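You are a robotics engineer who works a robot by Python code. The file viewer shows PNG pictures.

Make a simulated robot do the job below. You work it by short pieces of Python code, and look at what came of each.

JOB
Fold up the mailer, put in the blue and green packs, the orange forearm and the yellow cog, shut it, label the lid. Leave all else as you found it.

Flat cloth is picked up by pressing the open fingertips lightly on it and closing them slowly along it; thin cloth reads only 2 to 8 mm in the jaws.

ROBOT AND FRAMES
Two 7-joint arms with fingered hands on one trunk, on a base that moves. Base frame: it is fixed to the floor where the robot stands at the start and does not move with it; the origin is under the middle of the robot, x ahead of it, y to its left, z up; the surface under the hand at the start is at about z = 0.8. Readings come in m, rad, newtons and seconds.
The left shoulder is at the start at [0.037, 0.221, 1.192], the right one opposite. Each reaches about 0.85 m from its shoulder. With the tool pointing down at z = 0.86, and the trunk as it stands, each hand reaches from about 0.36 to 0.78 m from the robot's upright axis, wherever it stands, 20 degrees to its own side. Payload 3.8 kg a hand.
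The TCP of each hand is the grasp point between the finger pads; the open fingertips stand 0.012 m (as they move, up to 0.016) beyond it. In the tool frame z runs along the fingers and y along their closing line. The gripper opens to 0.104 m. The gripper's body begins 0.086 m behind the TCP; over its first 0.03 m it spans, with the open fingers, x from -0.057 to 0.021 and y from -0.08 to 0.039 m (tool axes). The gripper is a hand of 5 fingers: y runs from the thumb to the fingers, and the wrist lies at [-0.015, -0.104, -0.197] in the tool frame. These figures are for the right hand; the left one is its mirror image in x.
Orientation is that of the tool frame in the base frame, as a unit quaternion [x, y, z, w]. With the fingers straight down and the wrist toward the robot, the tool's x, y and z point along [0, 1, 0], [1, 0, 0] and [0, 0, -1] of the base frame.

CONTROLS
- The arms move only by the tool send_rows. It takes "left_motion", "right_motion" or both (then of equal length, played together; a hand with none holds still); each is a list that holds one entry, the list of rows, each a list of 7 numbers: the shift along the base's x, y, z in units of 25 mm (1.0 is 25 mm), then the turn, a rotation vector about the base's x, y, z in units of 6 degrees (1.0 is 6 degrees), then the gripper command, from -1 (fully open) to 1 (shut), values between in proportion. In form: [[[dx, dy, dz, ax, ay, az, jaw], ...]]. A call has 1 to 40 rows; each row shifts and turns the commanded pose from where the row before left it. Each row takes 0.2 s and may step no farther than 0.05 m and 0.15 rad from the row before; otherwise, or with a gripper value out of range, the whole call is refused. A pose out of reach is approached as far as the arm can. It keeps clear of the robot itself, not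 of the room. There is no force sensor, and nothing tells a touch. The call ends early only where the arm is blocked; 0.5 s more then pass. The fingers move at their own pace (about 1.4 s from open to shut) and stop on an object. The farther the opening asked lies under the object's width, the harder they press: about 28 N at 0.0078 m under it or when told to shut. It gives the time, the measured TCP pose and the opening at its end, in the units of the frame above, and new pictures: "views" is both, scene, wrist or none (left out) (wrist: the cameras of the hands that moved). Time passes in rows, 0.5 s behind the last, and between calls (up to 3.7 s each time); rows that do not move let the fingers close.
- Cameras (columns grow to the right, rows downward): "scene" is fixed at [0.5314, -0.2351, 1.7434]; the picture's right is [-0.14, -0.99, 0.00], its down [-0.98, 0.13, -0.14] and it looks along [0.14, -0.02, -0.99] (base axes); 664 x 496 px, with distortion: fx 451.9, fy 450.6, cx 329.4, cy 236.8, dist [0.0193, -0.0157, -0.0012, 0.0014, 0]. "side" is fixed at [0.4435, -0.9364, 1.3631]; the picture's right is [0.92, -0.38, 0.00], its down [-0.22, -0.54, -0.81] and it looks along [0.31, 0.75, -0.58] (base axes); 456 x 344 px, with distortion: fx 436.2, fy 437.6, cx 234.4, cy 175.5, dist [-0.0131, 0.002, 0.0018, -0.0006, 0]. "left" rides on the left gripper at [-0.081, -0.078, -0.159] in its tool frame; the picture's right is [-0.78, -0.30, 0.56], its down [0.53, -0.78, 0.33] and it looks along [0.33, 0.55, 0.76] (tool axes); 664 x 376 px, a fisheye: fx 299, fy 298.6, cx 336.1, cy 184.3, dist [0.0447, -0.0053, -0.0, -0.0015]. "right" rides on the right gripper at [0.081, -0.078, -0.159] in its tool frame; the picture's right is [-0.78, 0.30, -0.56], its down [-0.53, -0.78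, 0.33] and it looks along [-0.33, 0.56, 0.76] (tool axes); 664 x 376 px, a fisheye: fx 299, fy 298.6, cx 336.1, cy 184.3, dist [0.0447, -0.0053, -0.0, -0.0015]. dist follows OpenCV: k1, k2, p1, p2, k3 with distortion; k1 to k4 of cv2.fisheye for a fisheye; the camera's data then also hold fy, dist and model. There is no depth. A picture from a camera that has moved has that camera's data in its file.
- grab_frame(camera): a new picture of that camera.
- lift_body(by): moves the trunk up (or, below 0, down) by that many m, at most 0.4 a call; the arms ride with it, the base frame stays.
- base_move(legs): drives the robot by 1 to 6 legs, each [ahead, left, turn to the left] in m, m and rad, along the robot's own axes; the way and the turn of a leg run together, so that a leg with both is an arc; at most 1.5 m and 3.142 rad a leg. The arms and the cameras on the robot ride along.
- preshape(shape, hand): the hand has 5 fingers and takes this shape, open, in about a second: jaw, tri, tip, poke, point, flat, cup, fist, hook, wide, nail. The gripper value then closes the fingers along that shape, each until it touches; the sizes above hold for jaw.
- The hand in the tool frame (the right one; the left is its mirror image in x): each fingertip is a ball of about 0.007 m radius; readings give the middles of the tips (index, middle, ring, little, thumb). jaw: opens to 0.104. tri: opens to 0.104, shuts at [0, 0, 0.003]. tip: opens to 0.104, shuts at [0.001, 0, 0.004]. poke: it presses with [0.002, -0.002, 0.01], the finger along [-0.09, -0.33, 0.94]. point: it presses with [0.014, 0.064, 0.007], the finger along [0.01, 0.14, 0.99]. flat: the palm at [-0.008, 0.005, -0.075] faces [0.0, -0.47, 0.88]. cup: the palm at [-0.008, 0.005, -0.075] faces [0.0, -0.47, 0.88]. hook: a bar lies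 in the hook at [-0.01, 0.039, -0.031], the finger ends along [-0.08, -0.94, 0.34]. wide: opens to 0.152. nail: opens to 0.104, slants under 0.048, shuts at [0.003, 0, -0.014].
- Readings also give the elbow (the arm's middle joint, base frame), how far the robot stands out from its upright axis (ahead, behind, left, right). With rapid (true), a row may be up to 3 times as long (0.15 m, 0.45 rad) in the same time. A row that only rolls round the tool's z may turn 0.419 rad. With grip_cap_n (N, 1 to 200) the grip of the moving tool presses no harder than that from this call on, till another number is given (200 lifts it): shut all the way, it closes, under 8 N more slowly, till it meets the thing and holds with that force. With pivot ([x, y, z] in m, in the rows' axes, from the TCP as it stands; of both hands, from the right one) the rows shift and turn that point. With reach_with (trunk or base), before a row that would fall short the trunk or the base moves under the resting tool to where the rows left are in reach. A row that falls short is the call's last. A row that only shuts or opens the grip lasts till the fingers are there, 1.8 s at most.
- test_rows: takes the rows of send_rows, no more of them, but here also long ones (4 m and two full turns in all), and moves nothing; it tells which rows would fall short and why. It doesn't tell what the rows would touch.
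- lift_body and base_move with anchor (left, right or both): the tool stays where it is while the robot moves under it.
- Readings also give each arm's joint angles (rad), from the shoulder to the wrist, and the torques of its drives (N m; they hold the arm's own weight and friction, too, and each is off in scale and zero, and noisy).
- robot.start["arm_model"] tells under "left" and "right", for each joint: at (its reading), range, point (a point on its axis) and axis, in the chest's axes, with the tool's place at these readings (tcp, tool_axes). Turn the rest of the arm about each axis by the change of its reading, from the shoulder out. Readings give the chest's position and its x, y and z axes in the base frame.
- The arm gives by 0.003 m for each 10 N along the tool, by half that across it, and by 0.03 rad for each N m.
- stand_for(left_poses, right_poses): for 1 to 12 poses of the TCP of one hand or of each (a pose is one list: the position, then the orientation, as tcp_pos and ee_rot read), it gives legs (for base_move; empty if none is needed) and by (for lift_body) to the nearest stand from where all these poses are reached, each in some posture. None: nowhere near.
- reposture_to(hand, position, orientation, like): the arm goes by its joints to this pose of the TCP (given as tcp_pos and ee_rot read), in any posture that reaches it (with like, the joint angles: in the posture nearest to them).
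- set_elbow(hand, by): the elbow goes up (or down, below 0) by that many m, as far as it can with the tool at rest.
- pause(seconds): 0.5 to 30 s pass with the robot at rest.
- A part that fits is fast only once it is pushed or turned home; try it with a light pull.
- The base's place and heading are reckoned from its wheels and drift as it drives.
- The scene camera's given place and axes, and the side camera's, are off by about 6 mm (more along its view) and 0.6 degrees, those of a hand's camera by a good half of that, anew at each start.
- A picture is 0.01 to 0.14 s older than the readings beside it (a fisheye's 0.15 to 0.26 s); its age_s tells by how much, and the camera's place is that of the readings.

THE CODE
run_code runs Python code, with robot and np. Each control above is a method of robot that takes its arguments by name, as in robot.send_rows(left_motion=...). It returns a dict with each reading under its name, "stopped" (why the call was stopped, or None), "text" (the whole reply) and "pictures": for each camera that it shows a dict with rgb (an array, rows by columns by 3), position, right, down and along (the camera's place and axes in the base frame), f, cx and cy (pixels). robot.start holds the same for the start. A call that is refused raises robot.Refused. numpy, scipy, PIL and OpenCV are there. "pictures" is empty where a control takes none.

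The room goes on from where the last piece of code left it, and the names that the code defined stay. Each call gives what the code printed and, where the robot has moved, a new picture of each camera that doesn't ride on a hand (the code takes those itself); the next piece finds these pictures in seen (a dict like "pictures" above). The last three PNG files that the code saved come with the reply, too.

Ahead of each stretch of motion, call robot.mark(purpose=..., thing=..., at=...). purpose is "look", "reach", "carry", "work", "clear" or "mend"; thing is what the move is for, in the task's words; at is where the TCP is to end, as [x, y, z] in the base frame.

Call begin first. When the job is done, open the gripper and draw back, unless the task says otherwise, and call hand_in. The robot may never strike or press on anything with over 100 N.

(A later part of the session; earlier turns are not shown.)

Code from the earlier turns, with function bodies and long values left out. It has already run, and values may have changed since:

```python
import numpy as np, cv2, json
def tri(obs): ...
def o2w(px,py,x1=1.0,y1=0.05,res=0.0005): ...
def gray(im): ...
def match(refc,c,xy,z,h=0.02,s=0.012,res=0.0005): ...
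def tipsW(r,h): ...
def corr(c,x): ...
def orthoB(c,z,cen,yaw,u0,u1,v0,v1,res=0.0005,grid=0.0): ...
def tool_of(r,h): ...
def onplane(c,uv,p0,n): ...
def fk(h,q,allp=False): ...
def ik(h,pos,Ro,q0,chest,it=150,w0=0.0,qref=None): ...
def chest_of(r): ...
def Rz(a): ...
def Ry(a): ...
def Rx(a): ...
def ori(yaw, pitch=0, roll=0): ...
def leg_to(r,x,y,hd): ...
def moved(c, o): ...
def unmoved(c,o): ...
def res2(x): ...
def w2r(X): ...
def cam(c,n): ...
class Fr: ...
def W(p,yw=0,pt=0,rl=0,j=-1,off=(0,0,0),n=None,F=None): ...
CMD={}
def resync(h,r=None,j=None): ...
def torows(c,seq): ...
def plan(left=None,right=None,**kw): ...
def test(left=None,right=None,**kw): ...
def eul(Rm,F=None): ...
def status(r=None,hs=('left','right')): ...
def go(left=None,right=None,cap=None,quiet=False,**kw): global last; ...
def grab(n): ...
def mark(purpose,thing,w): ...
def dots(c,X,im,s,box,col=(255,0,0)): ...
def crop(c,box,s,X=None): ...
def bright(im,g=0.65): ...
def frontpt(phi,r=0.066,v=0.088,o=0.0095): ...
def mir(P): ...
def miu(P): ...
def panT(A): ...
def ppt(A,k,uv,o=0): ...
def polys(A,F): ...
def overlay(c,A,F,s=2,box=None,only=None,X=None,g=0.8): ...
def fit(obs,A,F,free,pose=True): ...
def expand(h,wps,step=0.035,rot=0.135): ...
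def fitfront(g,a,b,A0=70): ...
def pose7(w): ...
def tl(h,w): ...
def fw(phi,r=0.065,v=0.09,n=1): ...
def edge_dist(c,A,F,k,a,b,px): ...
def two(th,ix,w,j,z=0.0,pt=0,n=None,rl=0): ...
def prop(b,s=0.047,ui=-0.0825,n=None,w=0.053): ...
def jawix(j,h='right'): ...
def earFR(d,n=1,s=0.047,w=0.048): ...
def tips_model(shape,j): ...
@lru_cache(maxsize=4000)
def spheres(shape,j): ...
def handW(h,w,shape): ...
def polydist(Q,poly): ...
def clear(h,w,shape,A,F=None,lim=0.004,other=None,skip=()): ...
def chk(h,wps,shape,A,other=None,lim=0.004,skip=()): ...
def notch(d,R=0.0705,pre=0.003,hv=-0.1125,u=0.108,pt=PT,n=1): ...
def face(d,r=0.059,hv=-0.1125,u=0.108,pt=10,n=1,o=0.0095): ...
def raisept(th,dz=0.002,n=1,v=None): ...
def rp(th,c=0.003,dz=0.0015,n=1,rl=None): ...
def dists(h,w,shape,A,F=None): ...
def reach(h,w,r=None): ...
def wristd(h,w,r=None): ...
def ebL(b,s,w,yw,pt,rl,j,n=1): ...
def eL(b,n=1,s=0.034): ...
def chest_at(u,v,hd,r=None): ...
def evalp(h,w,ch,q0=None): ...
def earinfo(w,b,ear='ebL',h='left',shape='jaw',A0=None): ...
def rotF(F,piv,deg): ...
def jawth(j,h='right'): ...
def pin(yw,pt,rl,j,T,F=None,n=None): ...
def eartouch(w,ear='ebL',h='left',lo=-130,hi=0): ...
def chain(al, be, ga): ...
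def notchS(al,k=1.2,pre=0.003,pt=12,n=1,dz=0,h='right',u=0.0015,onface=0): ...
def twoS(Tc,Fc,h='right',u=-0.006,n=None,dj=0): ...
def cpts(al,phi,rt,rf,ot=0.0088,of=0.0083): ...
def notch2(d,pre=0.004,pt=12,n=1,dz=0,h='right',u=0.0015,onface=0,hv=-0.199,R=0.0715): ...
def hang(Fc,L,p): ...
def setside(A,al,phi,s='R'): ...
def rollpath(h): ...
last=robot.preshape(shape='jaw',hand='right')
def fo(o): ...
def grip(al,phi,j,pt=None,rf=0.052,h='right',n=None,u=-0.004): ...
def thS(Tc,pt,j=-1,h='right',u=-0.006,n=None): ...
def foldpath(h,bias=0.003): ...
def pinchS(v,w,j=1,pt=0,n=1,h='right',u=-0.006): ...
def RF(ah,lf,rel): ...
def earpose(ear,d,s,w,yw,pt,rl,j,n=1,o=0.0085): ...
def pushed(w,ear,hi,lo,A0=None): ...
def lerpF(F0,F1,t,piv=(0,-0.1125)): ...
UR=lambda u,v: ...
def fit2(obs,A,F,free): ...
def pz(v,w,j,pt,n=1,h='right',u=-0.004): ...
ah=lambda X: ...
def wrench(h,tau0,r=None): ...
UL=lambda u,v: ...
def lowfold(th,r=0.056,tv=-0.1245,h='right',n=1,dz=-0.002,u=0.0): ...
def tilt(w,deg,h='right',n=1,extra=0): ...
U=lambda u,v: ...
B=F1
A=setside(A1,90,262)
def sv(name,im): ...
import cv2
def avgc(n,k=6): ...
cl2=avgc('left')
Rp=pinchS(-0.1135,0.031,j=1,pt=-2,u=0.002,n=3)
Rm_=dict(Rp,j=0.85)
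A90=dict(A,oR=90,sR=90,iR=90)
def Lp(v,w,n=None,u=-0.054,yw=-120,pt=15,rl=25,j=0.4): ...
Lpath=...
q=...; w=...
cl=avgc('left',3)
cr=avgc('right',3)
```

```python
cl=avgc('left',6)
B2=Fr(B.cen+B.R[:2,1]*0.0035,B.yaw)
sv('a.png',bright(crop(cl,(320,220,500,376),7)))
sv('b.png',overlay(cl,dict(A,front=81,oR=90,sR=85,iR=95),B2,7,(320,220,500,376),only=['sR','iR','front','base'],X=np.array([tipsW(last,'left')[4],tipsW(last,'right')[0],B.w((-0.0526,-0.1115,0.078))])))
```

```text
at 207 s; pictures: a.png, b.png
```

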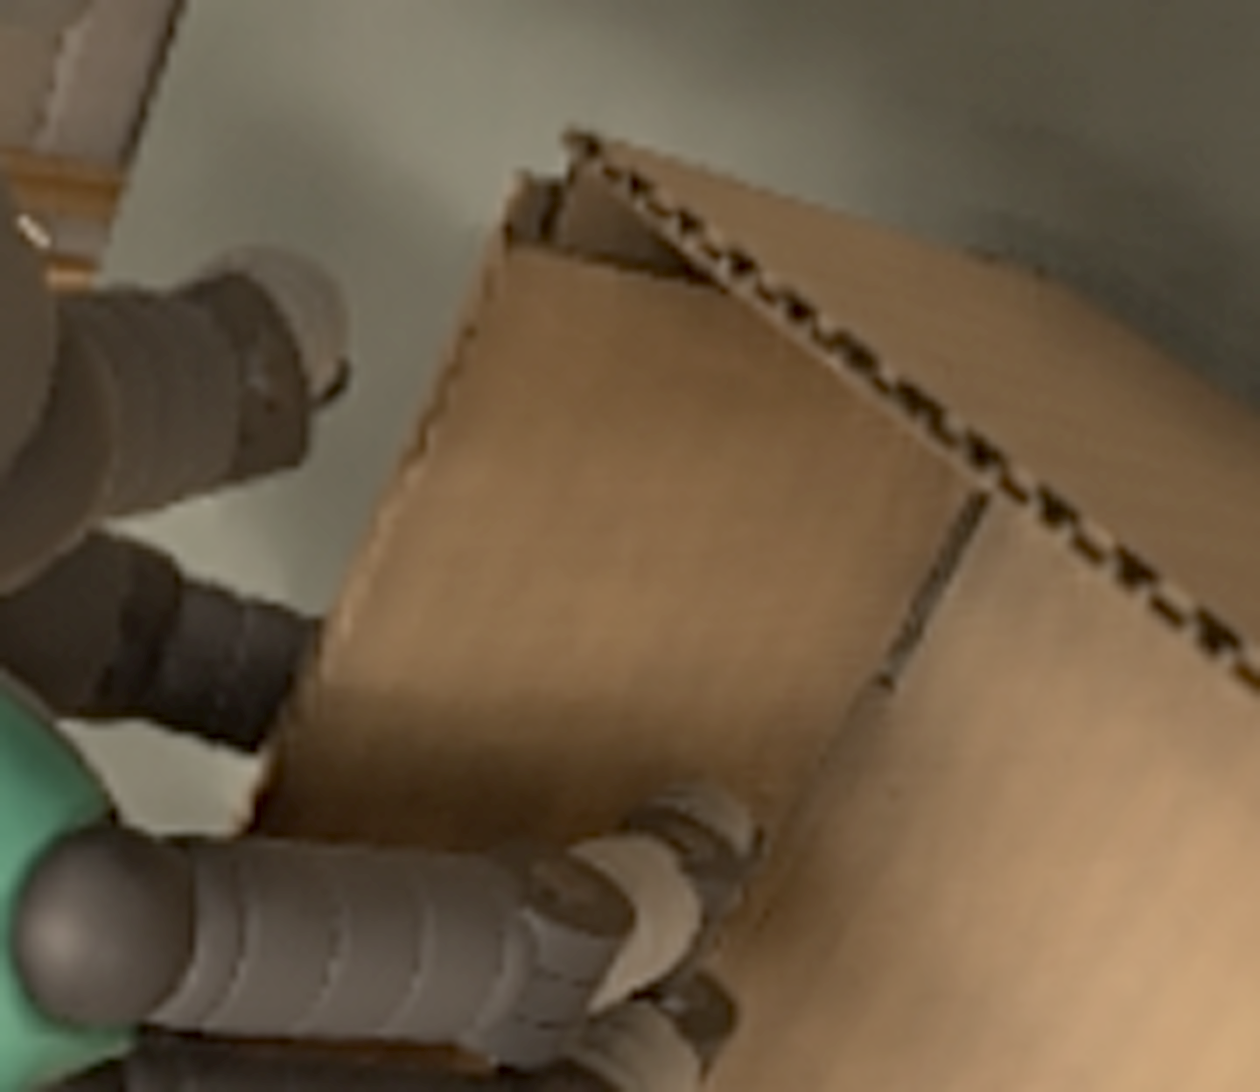

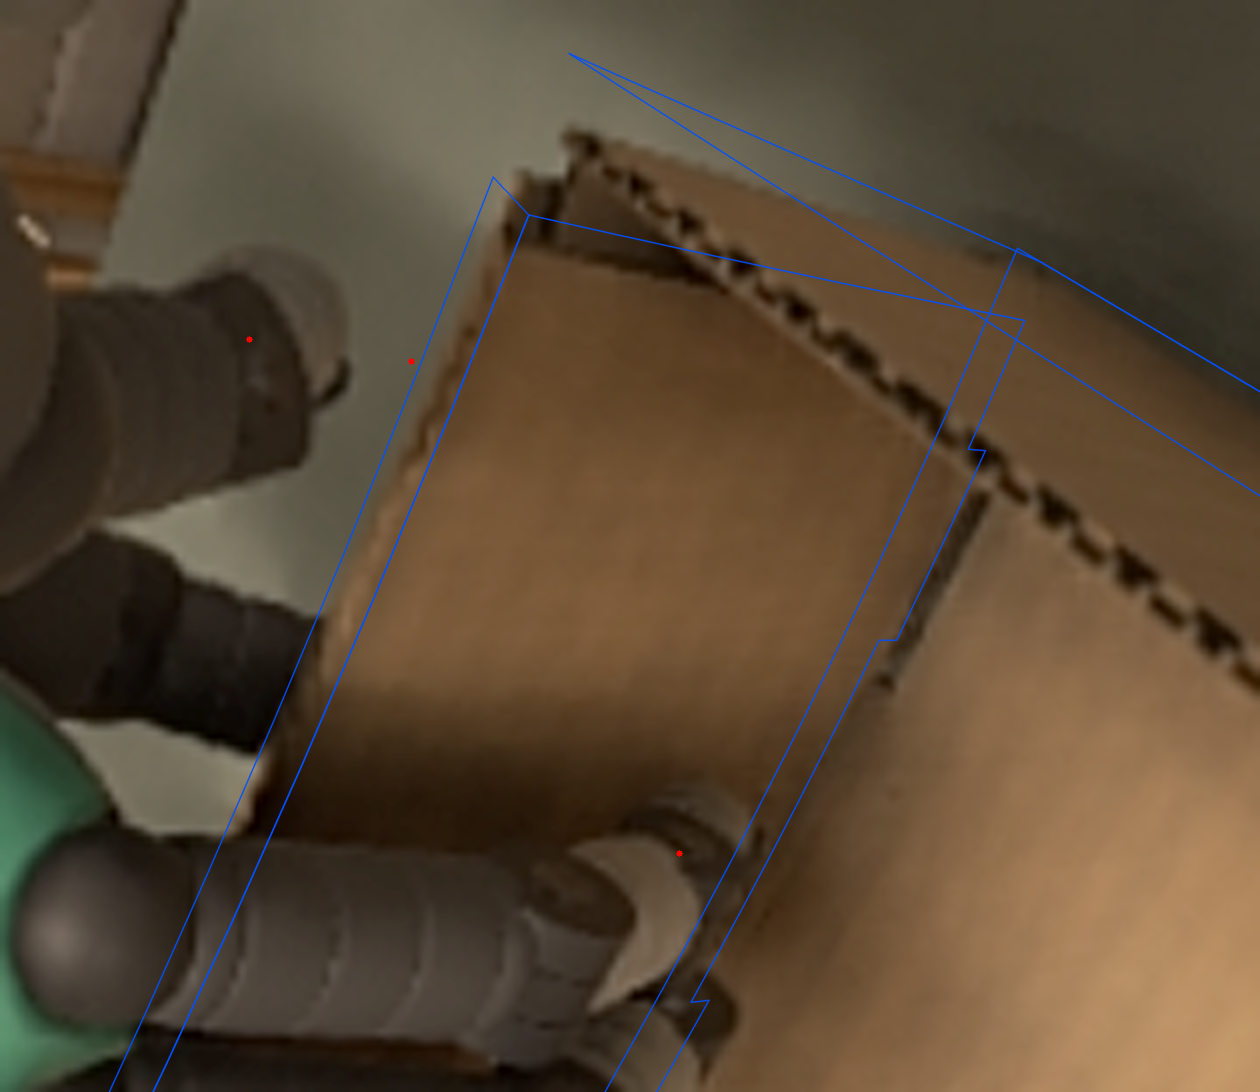

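```python
B=Fr(B.cen+B.R[:2,1]*0.005+B.R[:2,0]*0.003,B.yaw)
p1=Lp(-0.1115,0.089,u=-0.056,n=1); p2=Lp(-0.1115,0.071,u=-0.056,n=3)
mark('work','mailer right side wall (press its top down)',p2)
go(left=[p1,p2]); status(hs=['right'])
cl2=avgc('left',6)
sv('a.png',bright(crop(cl2,(320,220,500,376),7)))
```

```text
t 208.5 4 rows
left jaw tcp [-0.0697 -0.1301  0.0886] ypr [-120.1   14.9   25.6] err mm [ 0.5 -1.5  9.5] deg [-0.2 -0.5 -0.1] w 0.0267
   idx [-0.0857 -0.1457  0.0874] mid [-0.0738 -0.1548  0.0951] thumb [-0.0549 -0.1212  0.0866] | tool idx [-0.0059, 0.0212, 0.0041] th [0.0067, -0.016, 0.0013]
   q [1.574, 0.384, -1.89, 1.679, -0.763, 0.49, 1.44] tau [9.52, 2.71, -0.48, -2.33, -0.72, 0.57, 0.5] elbow [-0.15  0.32  0.36]
right jaw tcp [-0.0004 -0.1197  0.0296] ypr [90.  -2.1  0. ] err mm [ 0.6 -1.2 -1.4] deg [-0.1  0.  -0. ] w 0.0132
   idx [-0.0048 -0.1054  0.0257] mid [ 0.0124 -0.1057  0.0256] thumb [-0.0015 -0.1235  0.0299] | tool idx [0.0044, 0.0145, 0.0034] th [0.0011, -0.0038, -0.0002]
   q [0.81, 0.815, -0.904, 1.679, 1.511, -1.22, -0.958] tau [11.34, 4.78, 5.56, 2.44, 0.56, 0.1, 0.03] elbow [-0.25 -0.41  0.24]
at 208 s; pictures: scene, side, a.png
```

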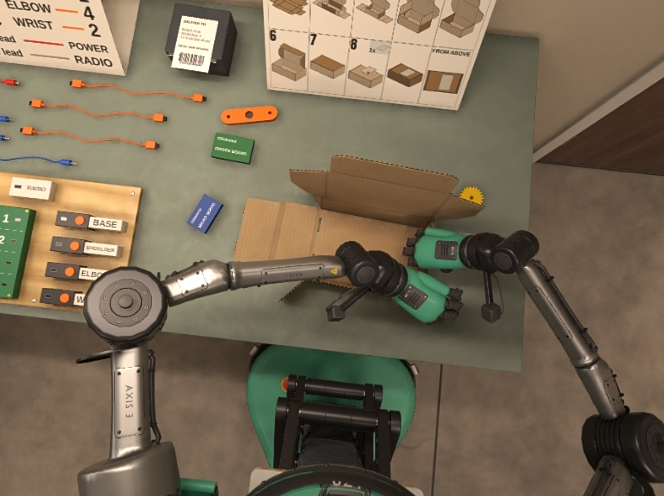

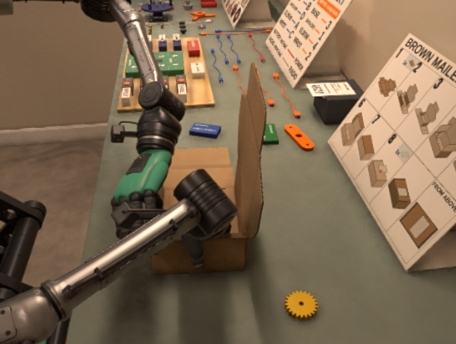

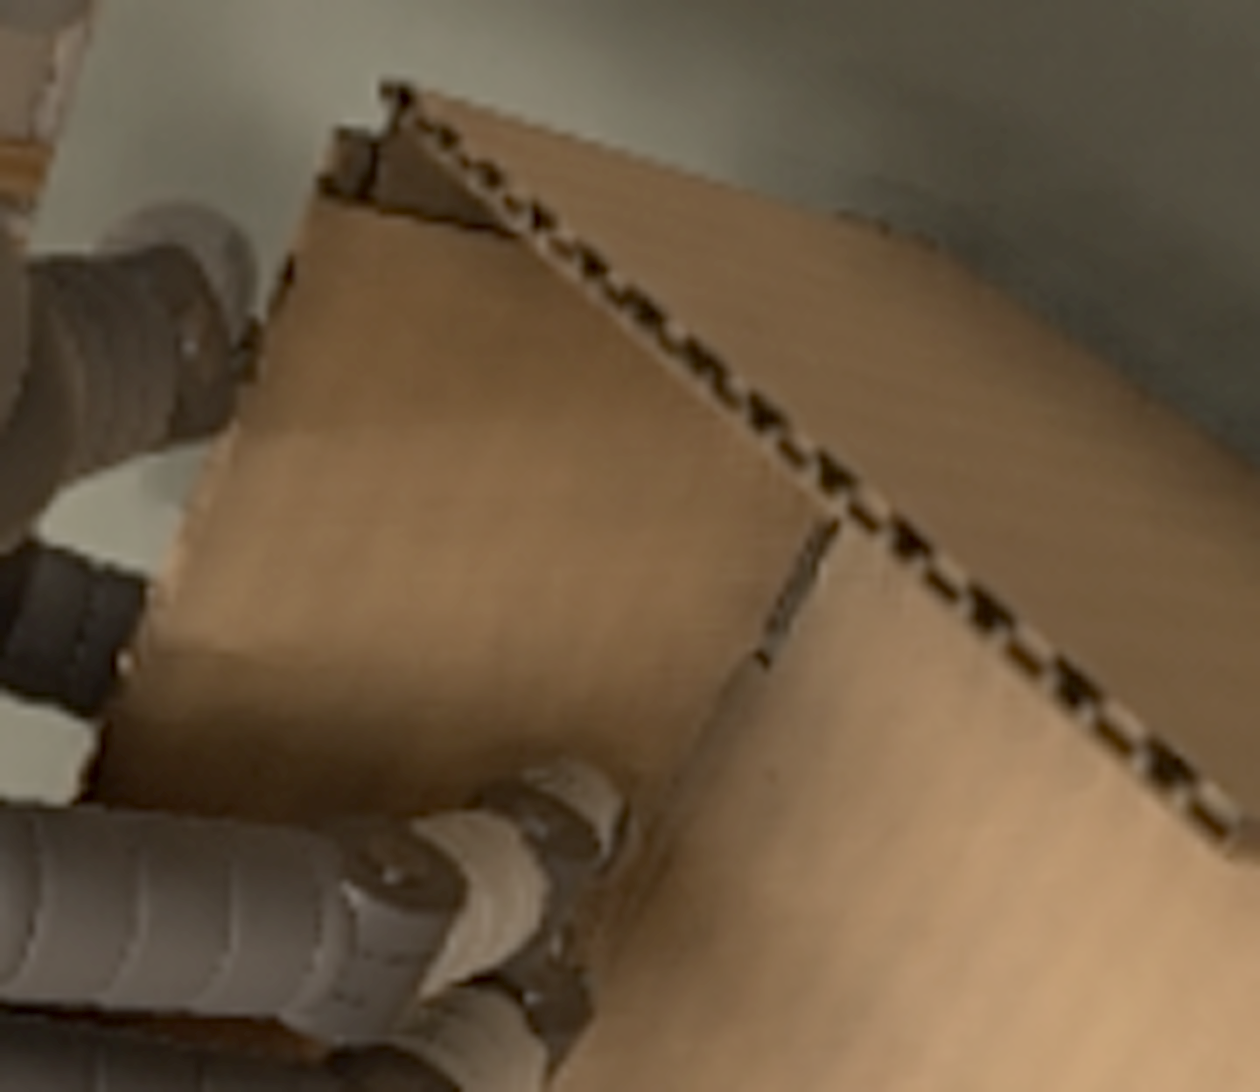

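```python
w=dict(CMD['right'],n=3)
mark('work','mailer right side wall (ease the squeeze while its top is pressed)',w)
go(right=[w],cap=5); status(hs=['left'])
cl3=avgc('left',6)
sv('a.png',np.hstack([bright(crop(c,(330,220,460,376),5)) for c in (cl2,cl3)]))
```

```text
t 209.6 3 rows
right jaw tcp [-0.0001 -0.1184  0.0309] ypr [90.  -2.1 -0.1] err mm [ 0.9  0.1 -0.1] deg [-0.1 -0.1 -0. ] w 0.0151
   idx [-0.0059 -0.1004  0.0262] mid [ 0.0111 -0.1064  0.0283] thumb [-0.0035 -0.1255  0.0308] | tool idx [0.0058, 0.0182, 0.004] th [0.0034, -0.0071, 0.0004]
   q [0.81, 0.815, -0.904, 1.684, 1.51, -1.218, -0.951] tau [10.82, 7.41, 5.61, 2.09, 0.14, -0.11, -0.11] elbow [-0.25 -0.41  0.24]
left jaw tcp [-0.0711 -0.1279  0.0834] ypr [-120.4   14.9   24.9] err mm [-0.9  0.7  4.3] deg [ 0.1  0.1 -0.4] w 0.037
   idx [-0.0871 -0.1434  0.0823] mid [-0.0752 -0.1526  0.0897] thumb [-0.0589 -0.0972  0.0663] | tool idx [-0.0059, 0.0212, 0.0041] th [-0.0118, -0.035, 0.0045]
   q [1.567, 0.38, -1.894, 1.672, -0.763, 0.492, 1.436] tau [12.92, 2.77, 4.44, -2.21, -0.22, -0.04, 0.22] elbow [-0.15  0.32  0.35]
at 210 s; pictures: scene, side, a.png
```

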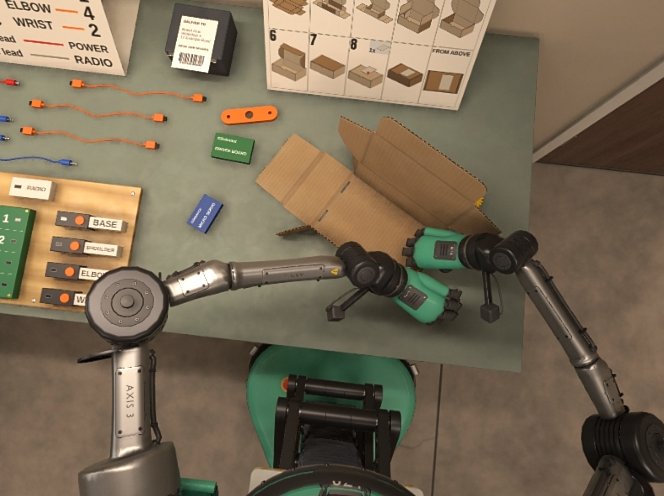

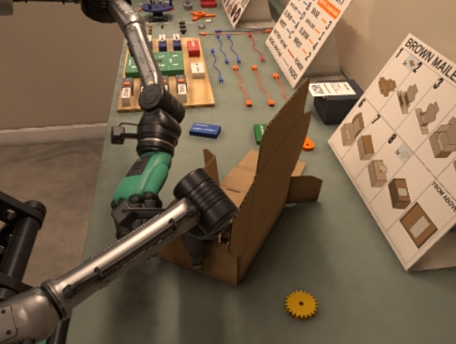

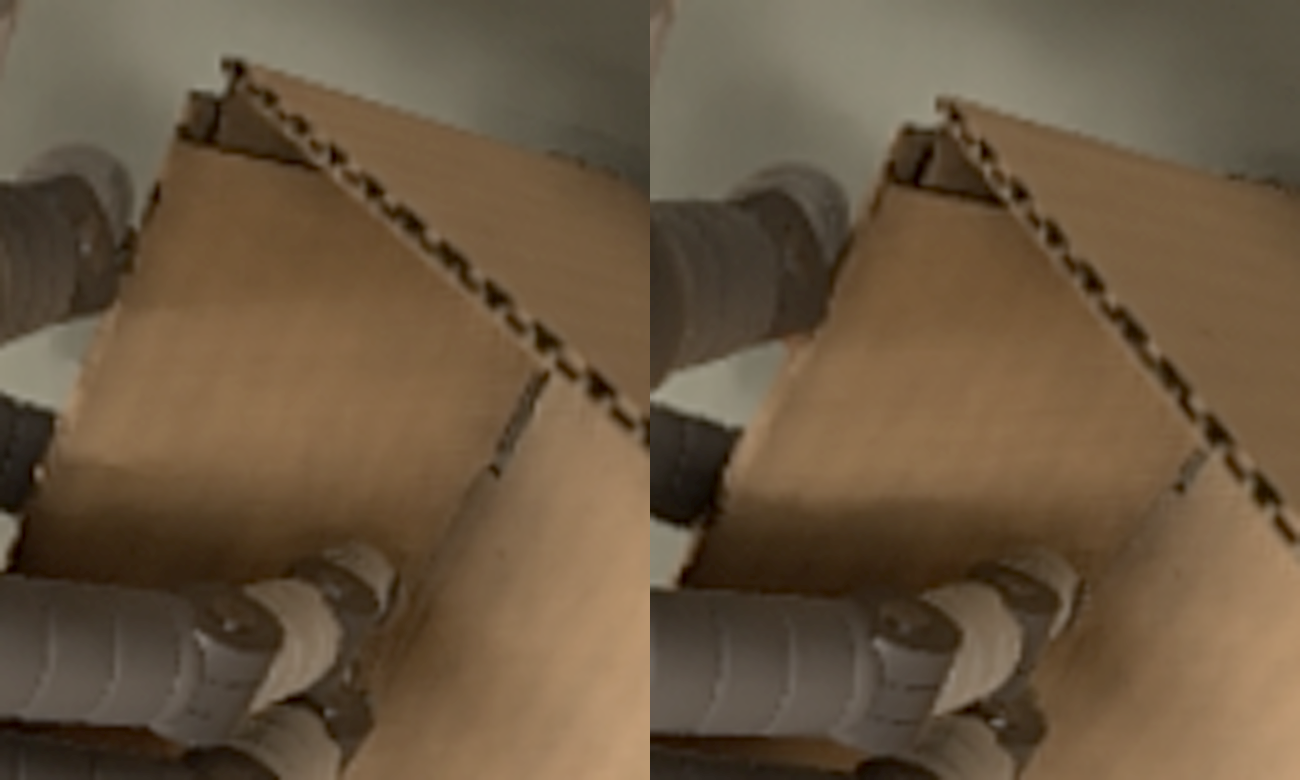

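```python
r=robot.grab_frame(camera='left'); print(r['text'][:1500])
cl=avgc('left',4); cr=avgc('right',4); csn=avgc('scene',4); cd=avgc('side',4)
sv('a.png',np.vstack([cv2.resize(bright(c['rgb']),None,fx=1.8,fy=1.8,interpolation=cv2.INTER_CUBIC) for c in (cl,cr)]))
sv('b.png',bright(crop(csn,(230,90,530,340),4)))
sv('c.png',bright(crop(cd,(90,60,340,310),4.5)))
```

```text
taken
at 210 s; pictures: a.png, b.png, c.png
```

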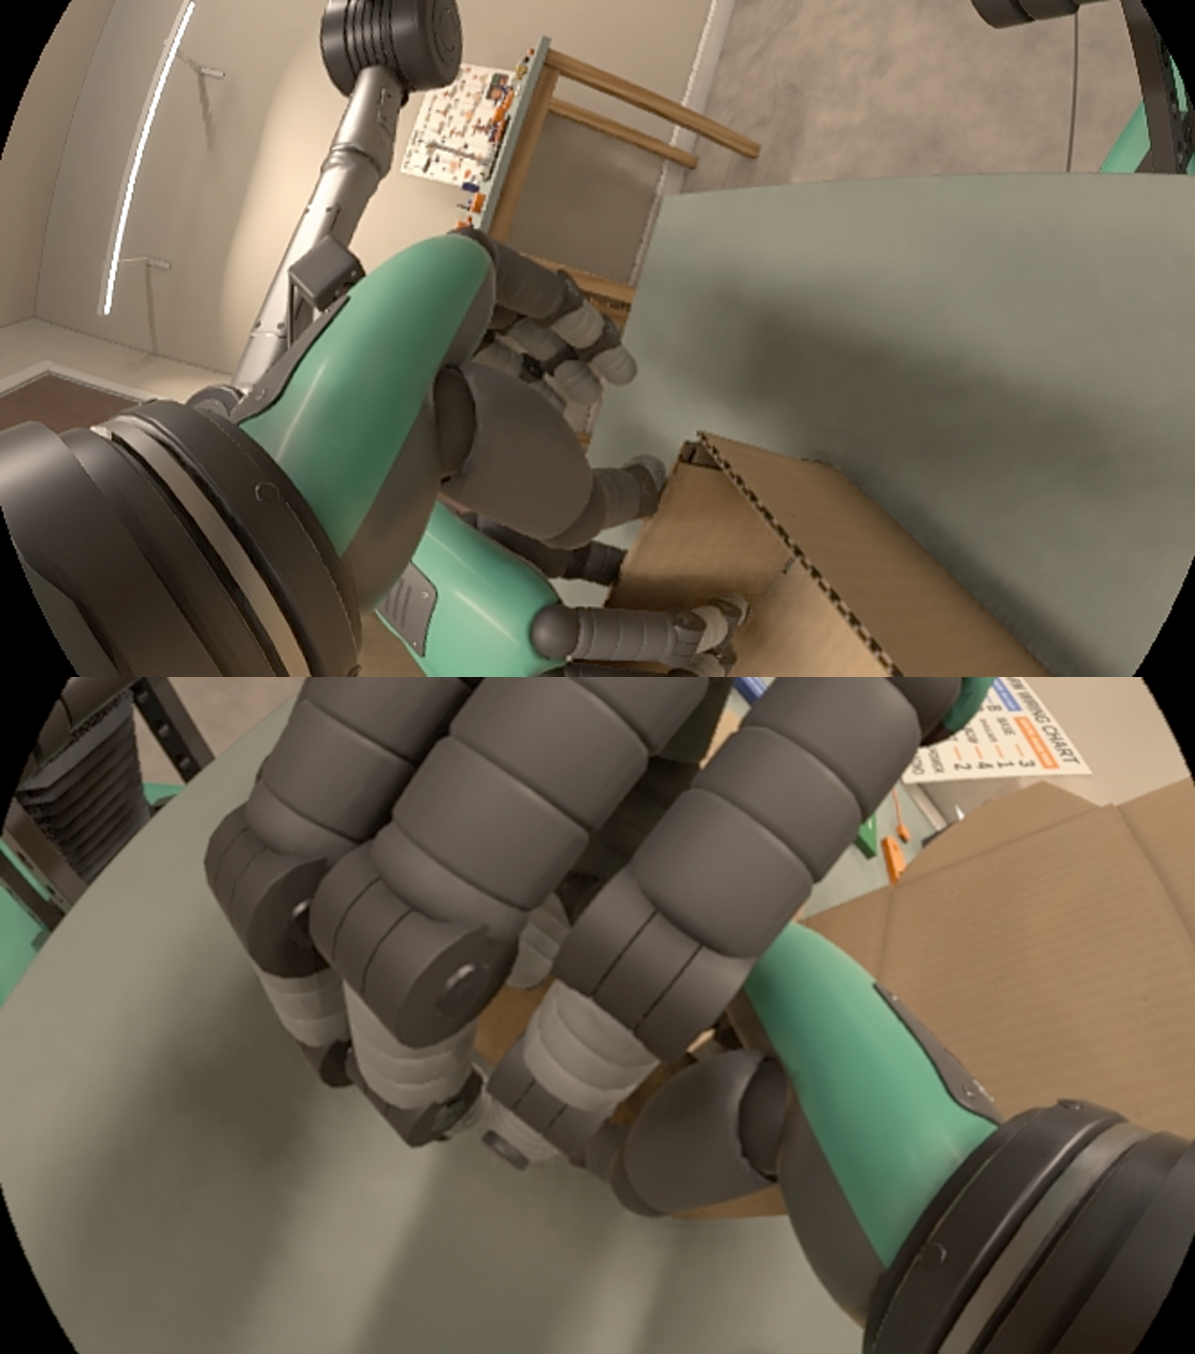

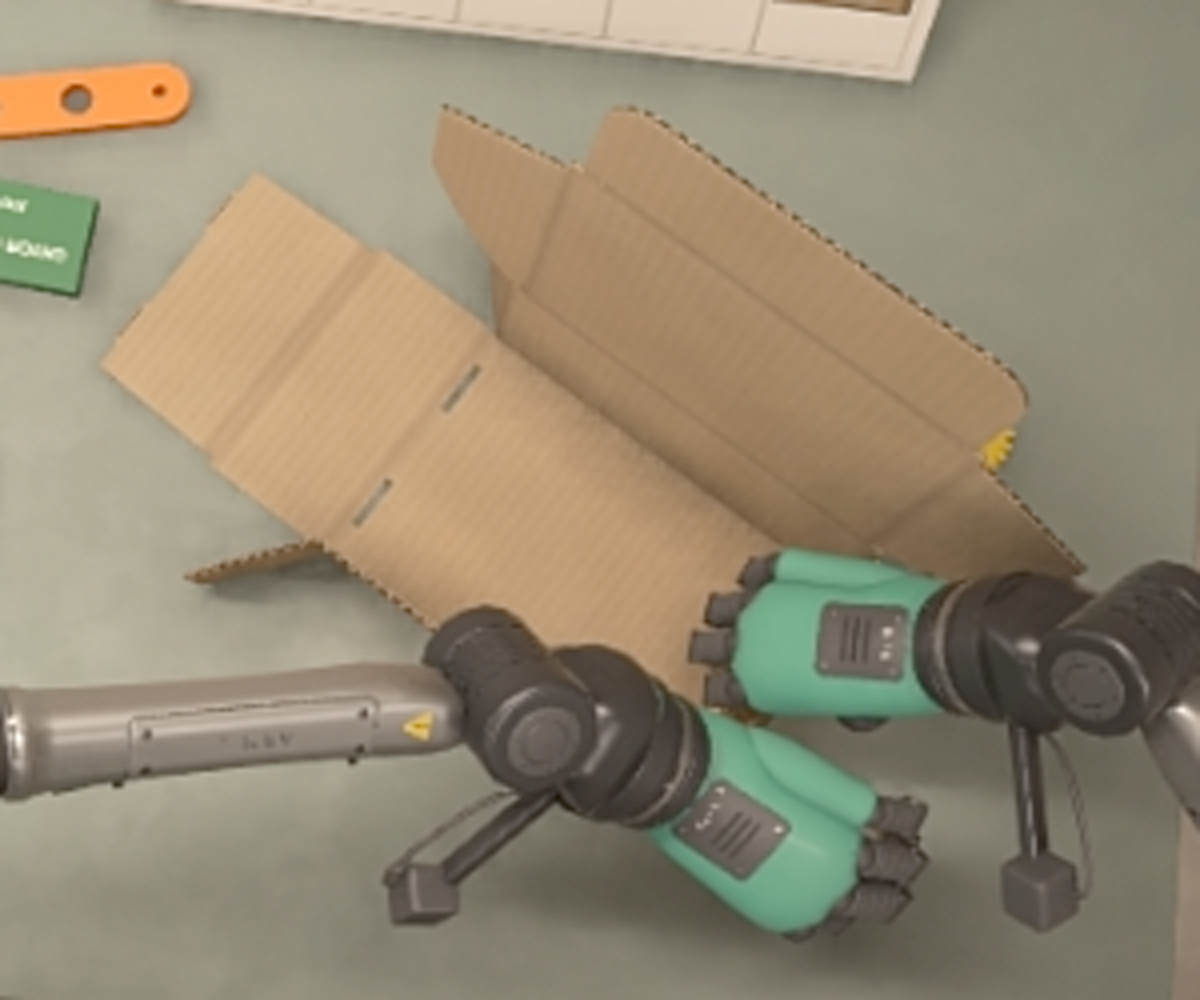

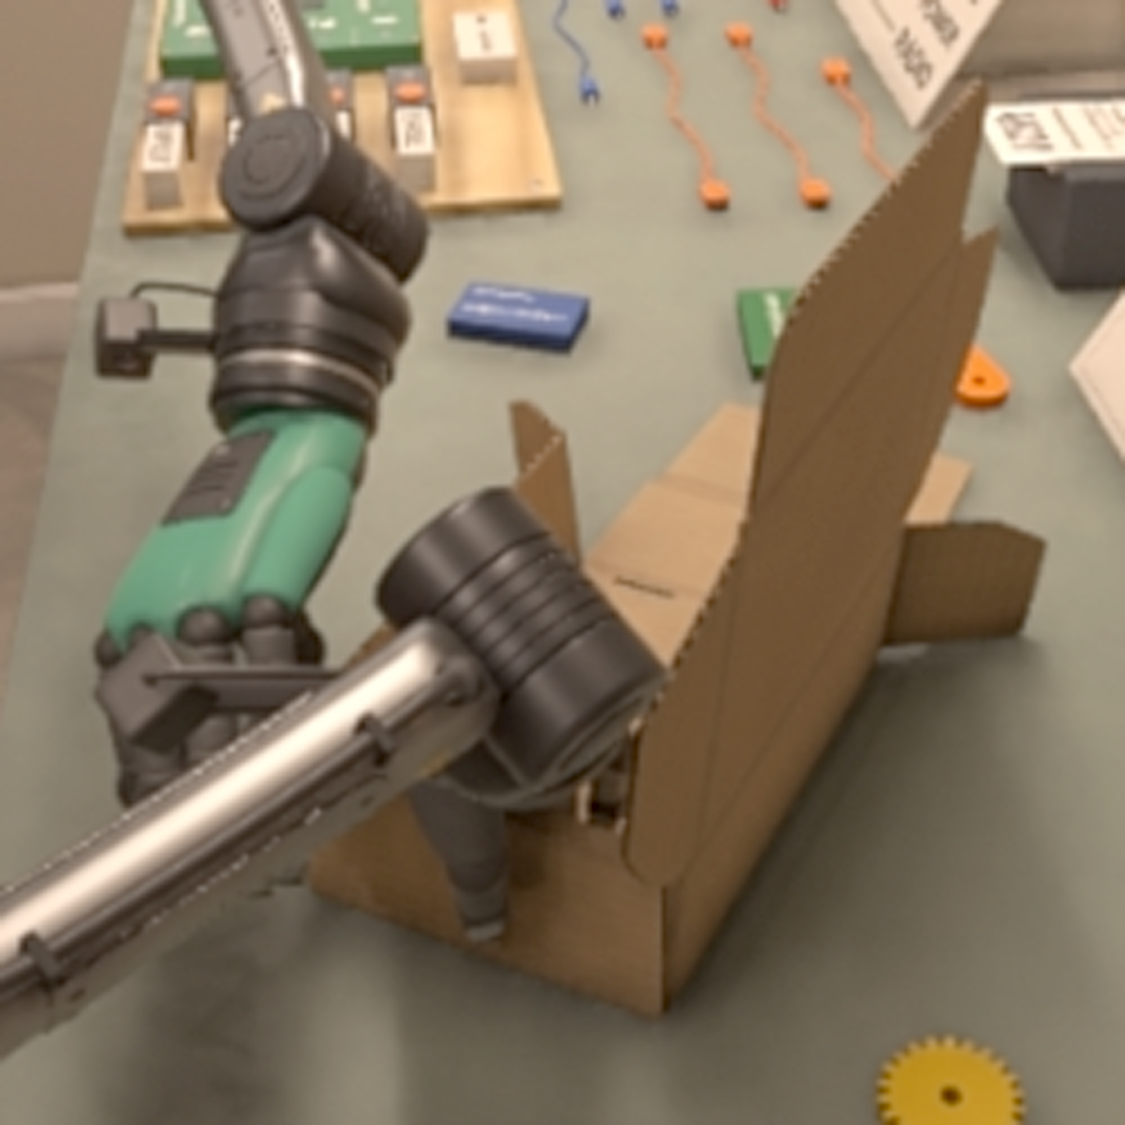

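```python
nm,X,r=spheres('jaw',0.2)
for a,b,c in zip(nm,X,r): print(a,b.round(3),c)
print([k for k in last.keys()])
print(last['text'][:2500])
```

```text
@lru_cache(maxsize=4000)
idxP [ 0.014  0.03  -0.081] 0.01
idxP [ 0.013  0.032 -0.072] 0.0098
idxP [ 0.012  0.034 -0.062] 0.0096
idxP [ 0.011  0.035 -0.053] 0.0094
idxP [ 0.01   0.037 -0.043] 0.0092
idxP [ 0.01   0.039 -0.034] 0.009
idxM [ 0.01   0.039 -0.034] 0.009
idxM [ 0.009  0.037 -0.025] 0.008666666666666666
idxM [ 0.008  0.036 -0.016] 0.008333333333333333
idxM [ 0.007  0.034 -0.007] 0.008
idxT [ 0.007  0.034 -0.007] 0.008
idxT [ 0.007  0.031 -0.002] 0.0075
idxT [0.006 0.028 0.004] 0.007
palm [ 0.014  0.03  -0.081] 0.013
palm [ 0.013  0.019 -0.088] 0.013999999999999999
palm [ 0.011  0.009 -0.094] 0.015
palm [ 0.01  -0.002 -0.101] 0.016
palm [ 0.009 -0.013 -0.108] 0.017
palm [ 0.007 -0.024 -0.115] 0.018
palm [ 0.006 -0.034 -0.121] 0.019
palm [ 0.005 -0.045 -0.128] 0.02
midP [-0.011  0.036 -0.08 ] 0.01
midP [-0.011  0.039 -0.07 ] 0.0098
midP [-0.011  0.041 -0.061] 0.0096
midP [-0.011  0.044 -0.051] 0.0094
midP [-0.011  0.046 -0.041] 0.0092
midP [-0.011  0.049 -0.032] 0.009
midM [-0.011  0.049 -0.032] 0.009
midM [-0.011  0.045 -0.022] 0.008666666666666666
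midM [-0.011  0.042 -0.013] 0.008333333333333333
midM [-0.011  0.039 -0.003] 0.008
midT [-0.011  0.039 -0.003] 0.008
midT [-0.011  0.033  0.   ] 0.0075
midT [-0.011  0.028  0.004] 0.007
palm [-0.011  0.036 -0.08 ] 0.013
palm [-0.011  0.024 -0.087] 0.013999999999999999
palm [-0.011  0.013 -0.094] 0.015
palm [-0.012  0.001 -0.101] 0.016
palm [-0.012 -0.01  -0.107] 0.017
palm [-0.012 -0.022 -0.114] 0.018
palm [-0.012 -0.033 -0.121] 0.019
palm [-0.013 -0.045 -0.128] 0.02
ringP [-0.031  0.031 -0.086] 0.01
ringP [-0.031  0.034 -0.076] 0.0098
ringP [-0.03   0.037 -0.067] 0.0096
ringP [-0.03   0.04  -0.057] 0.0094
ringP [-0.029  0.043 -0.048] 0.0092
ringP [-0.029  0.046 -0.038] 0.009
ringM [-0.029  0.046 -0.038] 0.009
ringM [-0.029  0.043 -0.028] 0.008666666666666666
ringM [-0.028  0.041 -0.019] 0.008333333333333333
ringM [-0.028  0.038 -0.009] 0.008
ringT [-0.028  0.038 -0.009] 0.008
ringT [-0.028  0.034 -0.004] 0.0075
ringT [-0.027  0.029  0.   ] 0.007
palm [-0.031  0.031 -0.086] 0.013
palm [-0.03   0.02  -0.092] 0.013999999999999999
palm [-0.03   0.009 -0.098] 0.015
palm [-0.029 -0.002 -0.104] 0.016
palm [-0.029 -0.012 -0.11 ] 0.017
palm [-0.028 -0.023 -0.116] 0.018
palm [-0.027 -0.034 -0.122] 0.019
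palm [-0.027 -0.045 -0.128] 0.02
litP [-0.048  0.024 -0.094] 0.01
litP [-0.047  0.025 -0.085] 0.0098
litP [-0.047  0.027 -0.076] 0.0096
litP [-0.046  0.028 -0.067] 0.0094
litP [-0.045  0.029 -0.058] 0.0092
litP [-0.045  0.031 -0.05 ] 0.009
litM [-0.045  0.031 -0.05 ] 0.009
litM [-0.044  0.031 -0.042] 0.008666666666666666
litM [-0.044  0.031 -0.035] 0.008333333333333333
litM [-0.043  0.031 -0.028] 0.008
litT [-0.043  0.031 -0.028] 0.008
litT [-0.043  0.03  -0.021] 0.0075
litT [-0.042  0.029 -0.015] 0.007
palm [-0.048  0.024 -0.094] 0.013
palm [-0.047  0.014 -0.099] 0.013999999999999999
palm [-0.045  0.004 -0.104] 0.015
palm [-0.044 -0.006 -0.109] 0.016
palm [-0.043 -0.015 -0.113] 0.017
palm [-0.041 -0.025 -0.118] 0.018
palm [-0.04  -0.035 -0.123] 0.019
palm [-0.039 -0.045 -0.128] 0.02
thB [ 0.005 -0.028 -0.091] 0.017
thB [ 0.004 -0.03  -0.081] 0.01575
thB [ 0.004 -0.031 -0.071] 0.0145
thB [ 0.003 -0.033 -0.061] 0.013250000000000001
thB [ 0.003 -0.035 -0.05 ] 0.012
thP [ 0.003 -0.035 -0.05 ] 0.011
thP [ 0.002 -0.036 -0.042] 0.010499999999999999
thP [ 0.002 -0.037 -0.034] 0.009999999999999998
thP [ 0.001 -0.039 -0.025] 0.0095
thP [ 0.001 -0.04  -0.017] 0.009
thT [ 0.001 -0.04  -0.017] 0.009
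thT [ 0.001 -0.036 -0.011] 0.008666666666666666
thT [ 0.    -0.032 -0.004] 0.008333333333333333
thT [ 0.    -0.028  0.003] 0.008
wrist [-0.015 -0.058 -0.147] 0.038
wrist [-0.015 -0.07  -0.16 ] 0.03975
wrist [-0.015 -0.081 -0.172] 0.041499999999999995
wrist [-0.015 -0.092 -0.184] 0.04325
wrist [-0.015 -0.104 -0.197] 0.045
cam [ 0.085 -0.085 -0.168] 0.027
stalk [ 0.085 -0.085 -0.168] 0.01
stalk [ 0.068 -0.086 -0.17 ] 0.01
stalk [ 0.051 -0.087 -0.173] 0.01
stalk [ 0.034 -0.088 -0.175] 0.01
stalk [ 0.017 -0.089 -0.178] 0.01
stalk [ 0.   -0.09 -0.18] 0.01
['stopped', 'text', 'time', 'left_tcp_pos', 'left_ee_rot', 'left_grip_width', 'left_shape', 'left_fingertips', 'left_joint angles', 'left_joint torques', 'left_elbow', 'right_tcp_pos', 'right_ee_rot', 'right_grip_width', 'right_shape', 'right_fingertips', 'right_joint angles', 'right_joint torques', 'right_elbow', "right joints allow a turn about the tool's z of", 'trunk travel left (down, up)', 'robot x, y, heading', 'stands out', 'chest position', 'chest axes', 'pictures']
time: 209.6
left_tcp_pos: [0.5121, -0.4267, 0.8824]
left_ee_rot: [0.878, -0.409, 0.146, 0.201]
left_grip_width: 0.037
left_shape: jaw
left_fingertips: [[-0.0059, 0.0212, 0.0041], [0.0108, 0.0231, 0.0041], [0.028, 0.0233, 0.0008], [0.043, 0.0252, -0.0116], [-0.0118, -0.035, 0.0045]]
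left_joint angles: [1.567, 0.38, -1.894, 1.672, -0.763, 0.492, 1.436]
left_joint torques: [12.92, 2.77, 4.44, -2.21, -0.22, -0.04, 0.22]
left_elbow: [0.5599, 0.023, 1.1507]
right_tcp_pos: [0.5829, -0.4374, 0.8299]
right_ee_rot: [0.141, 0.99, -0.018, -0.002]
right_grip_width: 0.0151
right_shape: jaw
right_fingertips: [[0.0058, 0.0182, 0.004], [-0.0112, 0.0121, 0.0022], [-0.0284, 0.0135, 0.0], [-0.0421, 0.0127, -0.0118], [0.0034, -0.0071, 0.0004]]
right_joint angles: [0.81, 0.815, -0.904, 1.684, 1.51, -1.218, -0.951]
right_joint torques: [10.82, 7.41, 5.61, 2.09, 0.14, -0.11, -0.11]
right_elbow: [0.2611, -0.6441, 1.0371]
right joints allow a turn about the tool's z of: [1.047, -2.443]
trunk travel left (down, up): [-0.268, 0.189]
robot x, y, heading: [0.1729, -0.1916, -0.249]
stands out: [0.519, 0.392, 0.374, 0.497]
chest position: [0.1727, -0.1901, 1.1925]
chest axes: [[0.9642, -0.2466, -0.0971], [0.2477, 0.9688, -0.0004], [0.0941, -0.0237, 0.9953]]
at 210 s; pictures: none, as the robot has not moved
```

```python
l1=Lp(-0.112,0.10,u=-0.062,n=2); l2=Lp(-0.085,0.135,u=-0.085,yw=-105,pt=10,rl=16,n=3)
mark('mend','mailer (swung by the slipping thumb)',l2)
chk('left',[l1,l2],'jaw',A90,other=(dict(CMD['right'],j=0.85),'jaw'),lim=0.0)
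go(left=[l1],quiet=True)
go(left=[l2],right=[dict(CMD['right'],n=3)],cap=200)
```

```text
1 ['OTHER ringP/cam 18']
2 ['OTHER ringP/cam 15']
3 ['OTHER ringP/cam 15']
4 ['OTHER ringP/cam 18']
t 212.3 3 rows
left jaw tcp [-0.0928 -0.1074  0.1418] ypr [-105.3   10.    15.9] err mm [-0.  -1.1  0. ] deg [ 0.1  0.1 -0.3] w 0.0308
   idx [-0.1038 -0.1268  0.1398] mid [-0.0889 -0.1328  0.1447] thumb [-0.086  -0.0855  0.1343] | tool idx [-0.0059, 0.0212, 0.0041] th [-0.0013, -0.0239, 0.0033]
   q [2.049, 0.342, -2.169, 1.95, -0.717, 0.22, 2.014] tau [13.26, 2.39, 6.55, -3.11, 0.0, -0.84, 0.11] elbow [-0.16  0.31  0.48]
right jaw tcp [-0.0014 -0.1184  0.0315] ypr [89.6 -1.9 -0.2] err mm [-0.4  0.1  0.5] deg [ 0.1 -0.2 -0.4] w 0.0099
   idx [-0.0081 -0.1043  0.0265] mid [ 0.0094 -0.107   0.0288] thumb [-0.0001 -0.125   0.0317] | tool idx [0.0068, 0.0142, 0.0045] th [-0.0013, -0.0066, 0.0]
   q [0.803, 0.824, -0.901, 1.693, 1.511, -1.213, -0.951] tau [11.48, 5.25, 6.03, 2.5, 0.54, 0.3, -0.07] elbow [-0.26 -0.41  0.24]
at 212 s; pictures: scene, side
```

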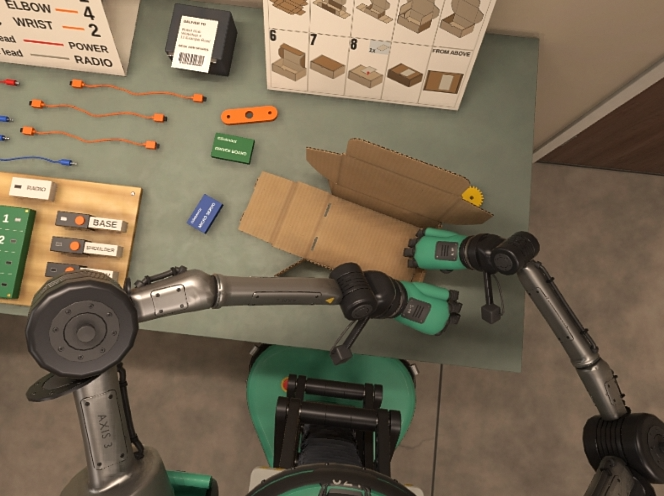

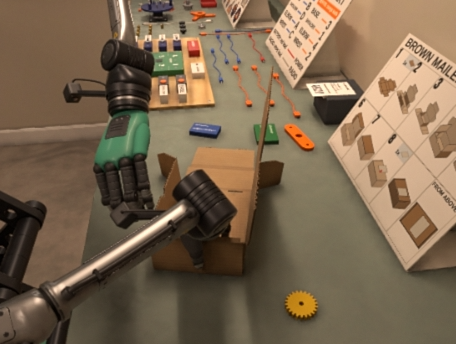

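```python
cl=avgc('left',4); cr=avgc('right',4); csn=avgc('scene',4); cd=avgc('side',4)
sv('a.png',np.vstack([cv2.resize(bright(c['rgb']),None,fx=1.8,fy=1.8,interpolation=cv2.INTER_CUBIC) for c in (cl,cr)]))
sv('b.png',bright(crop(csn,(230,110,530,330),4)))
sv('c.png',bright(crop(cd,(110,60,320,300),4.5)))
```

```text
at 212 s; pictures: a.png, b.png, c.png
```

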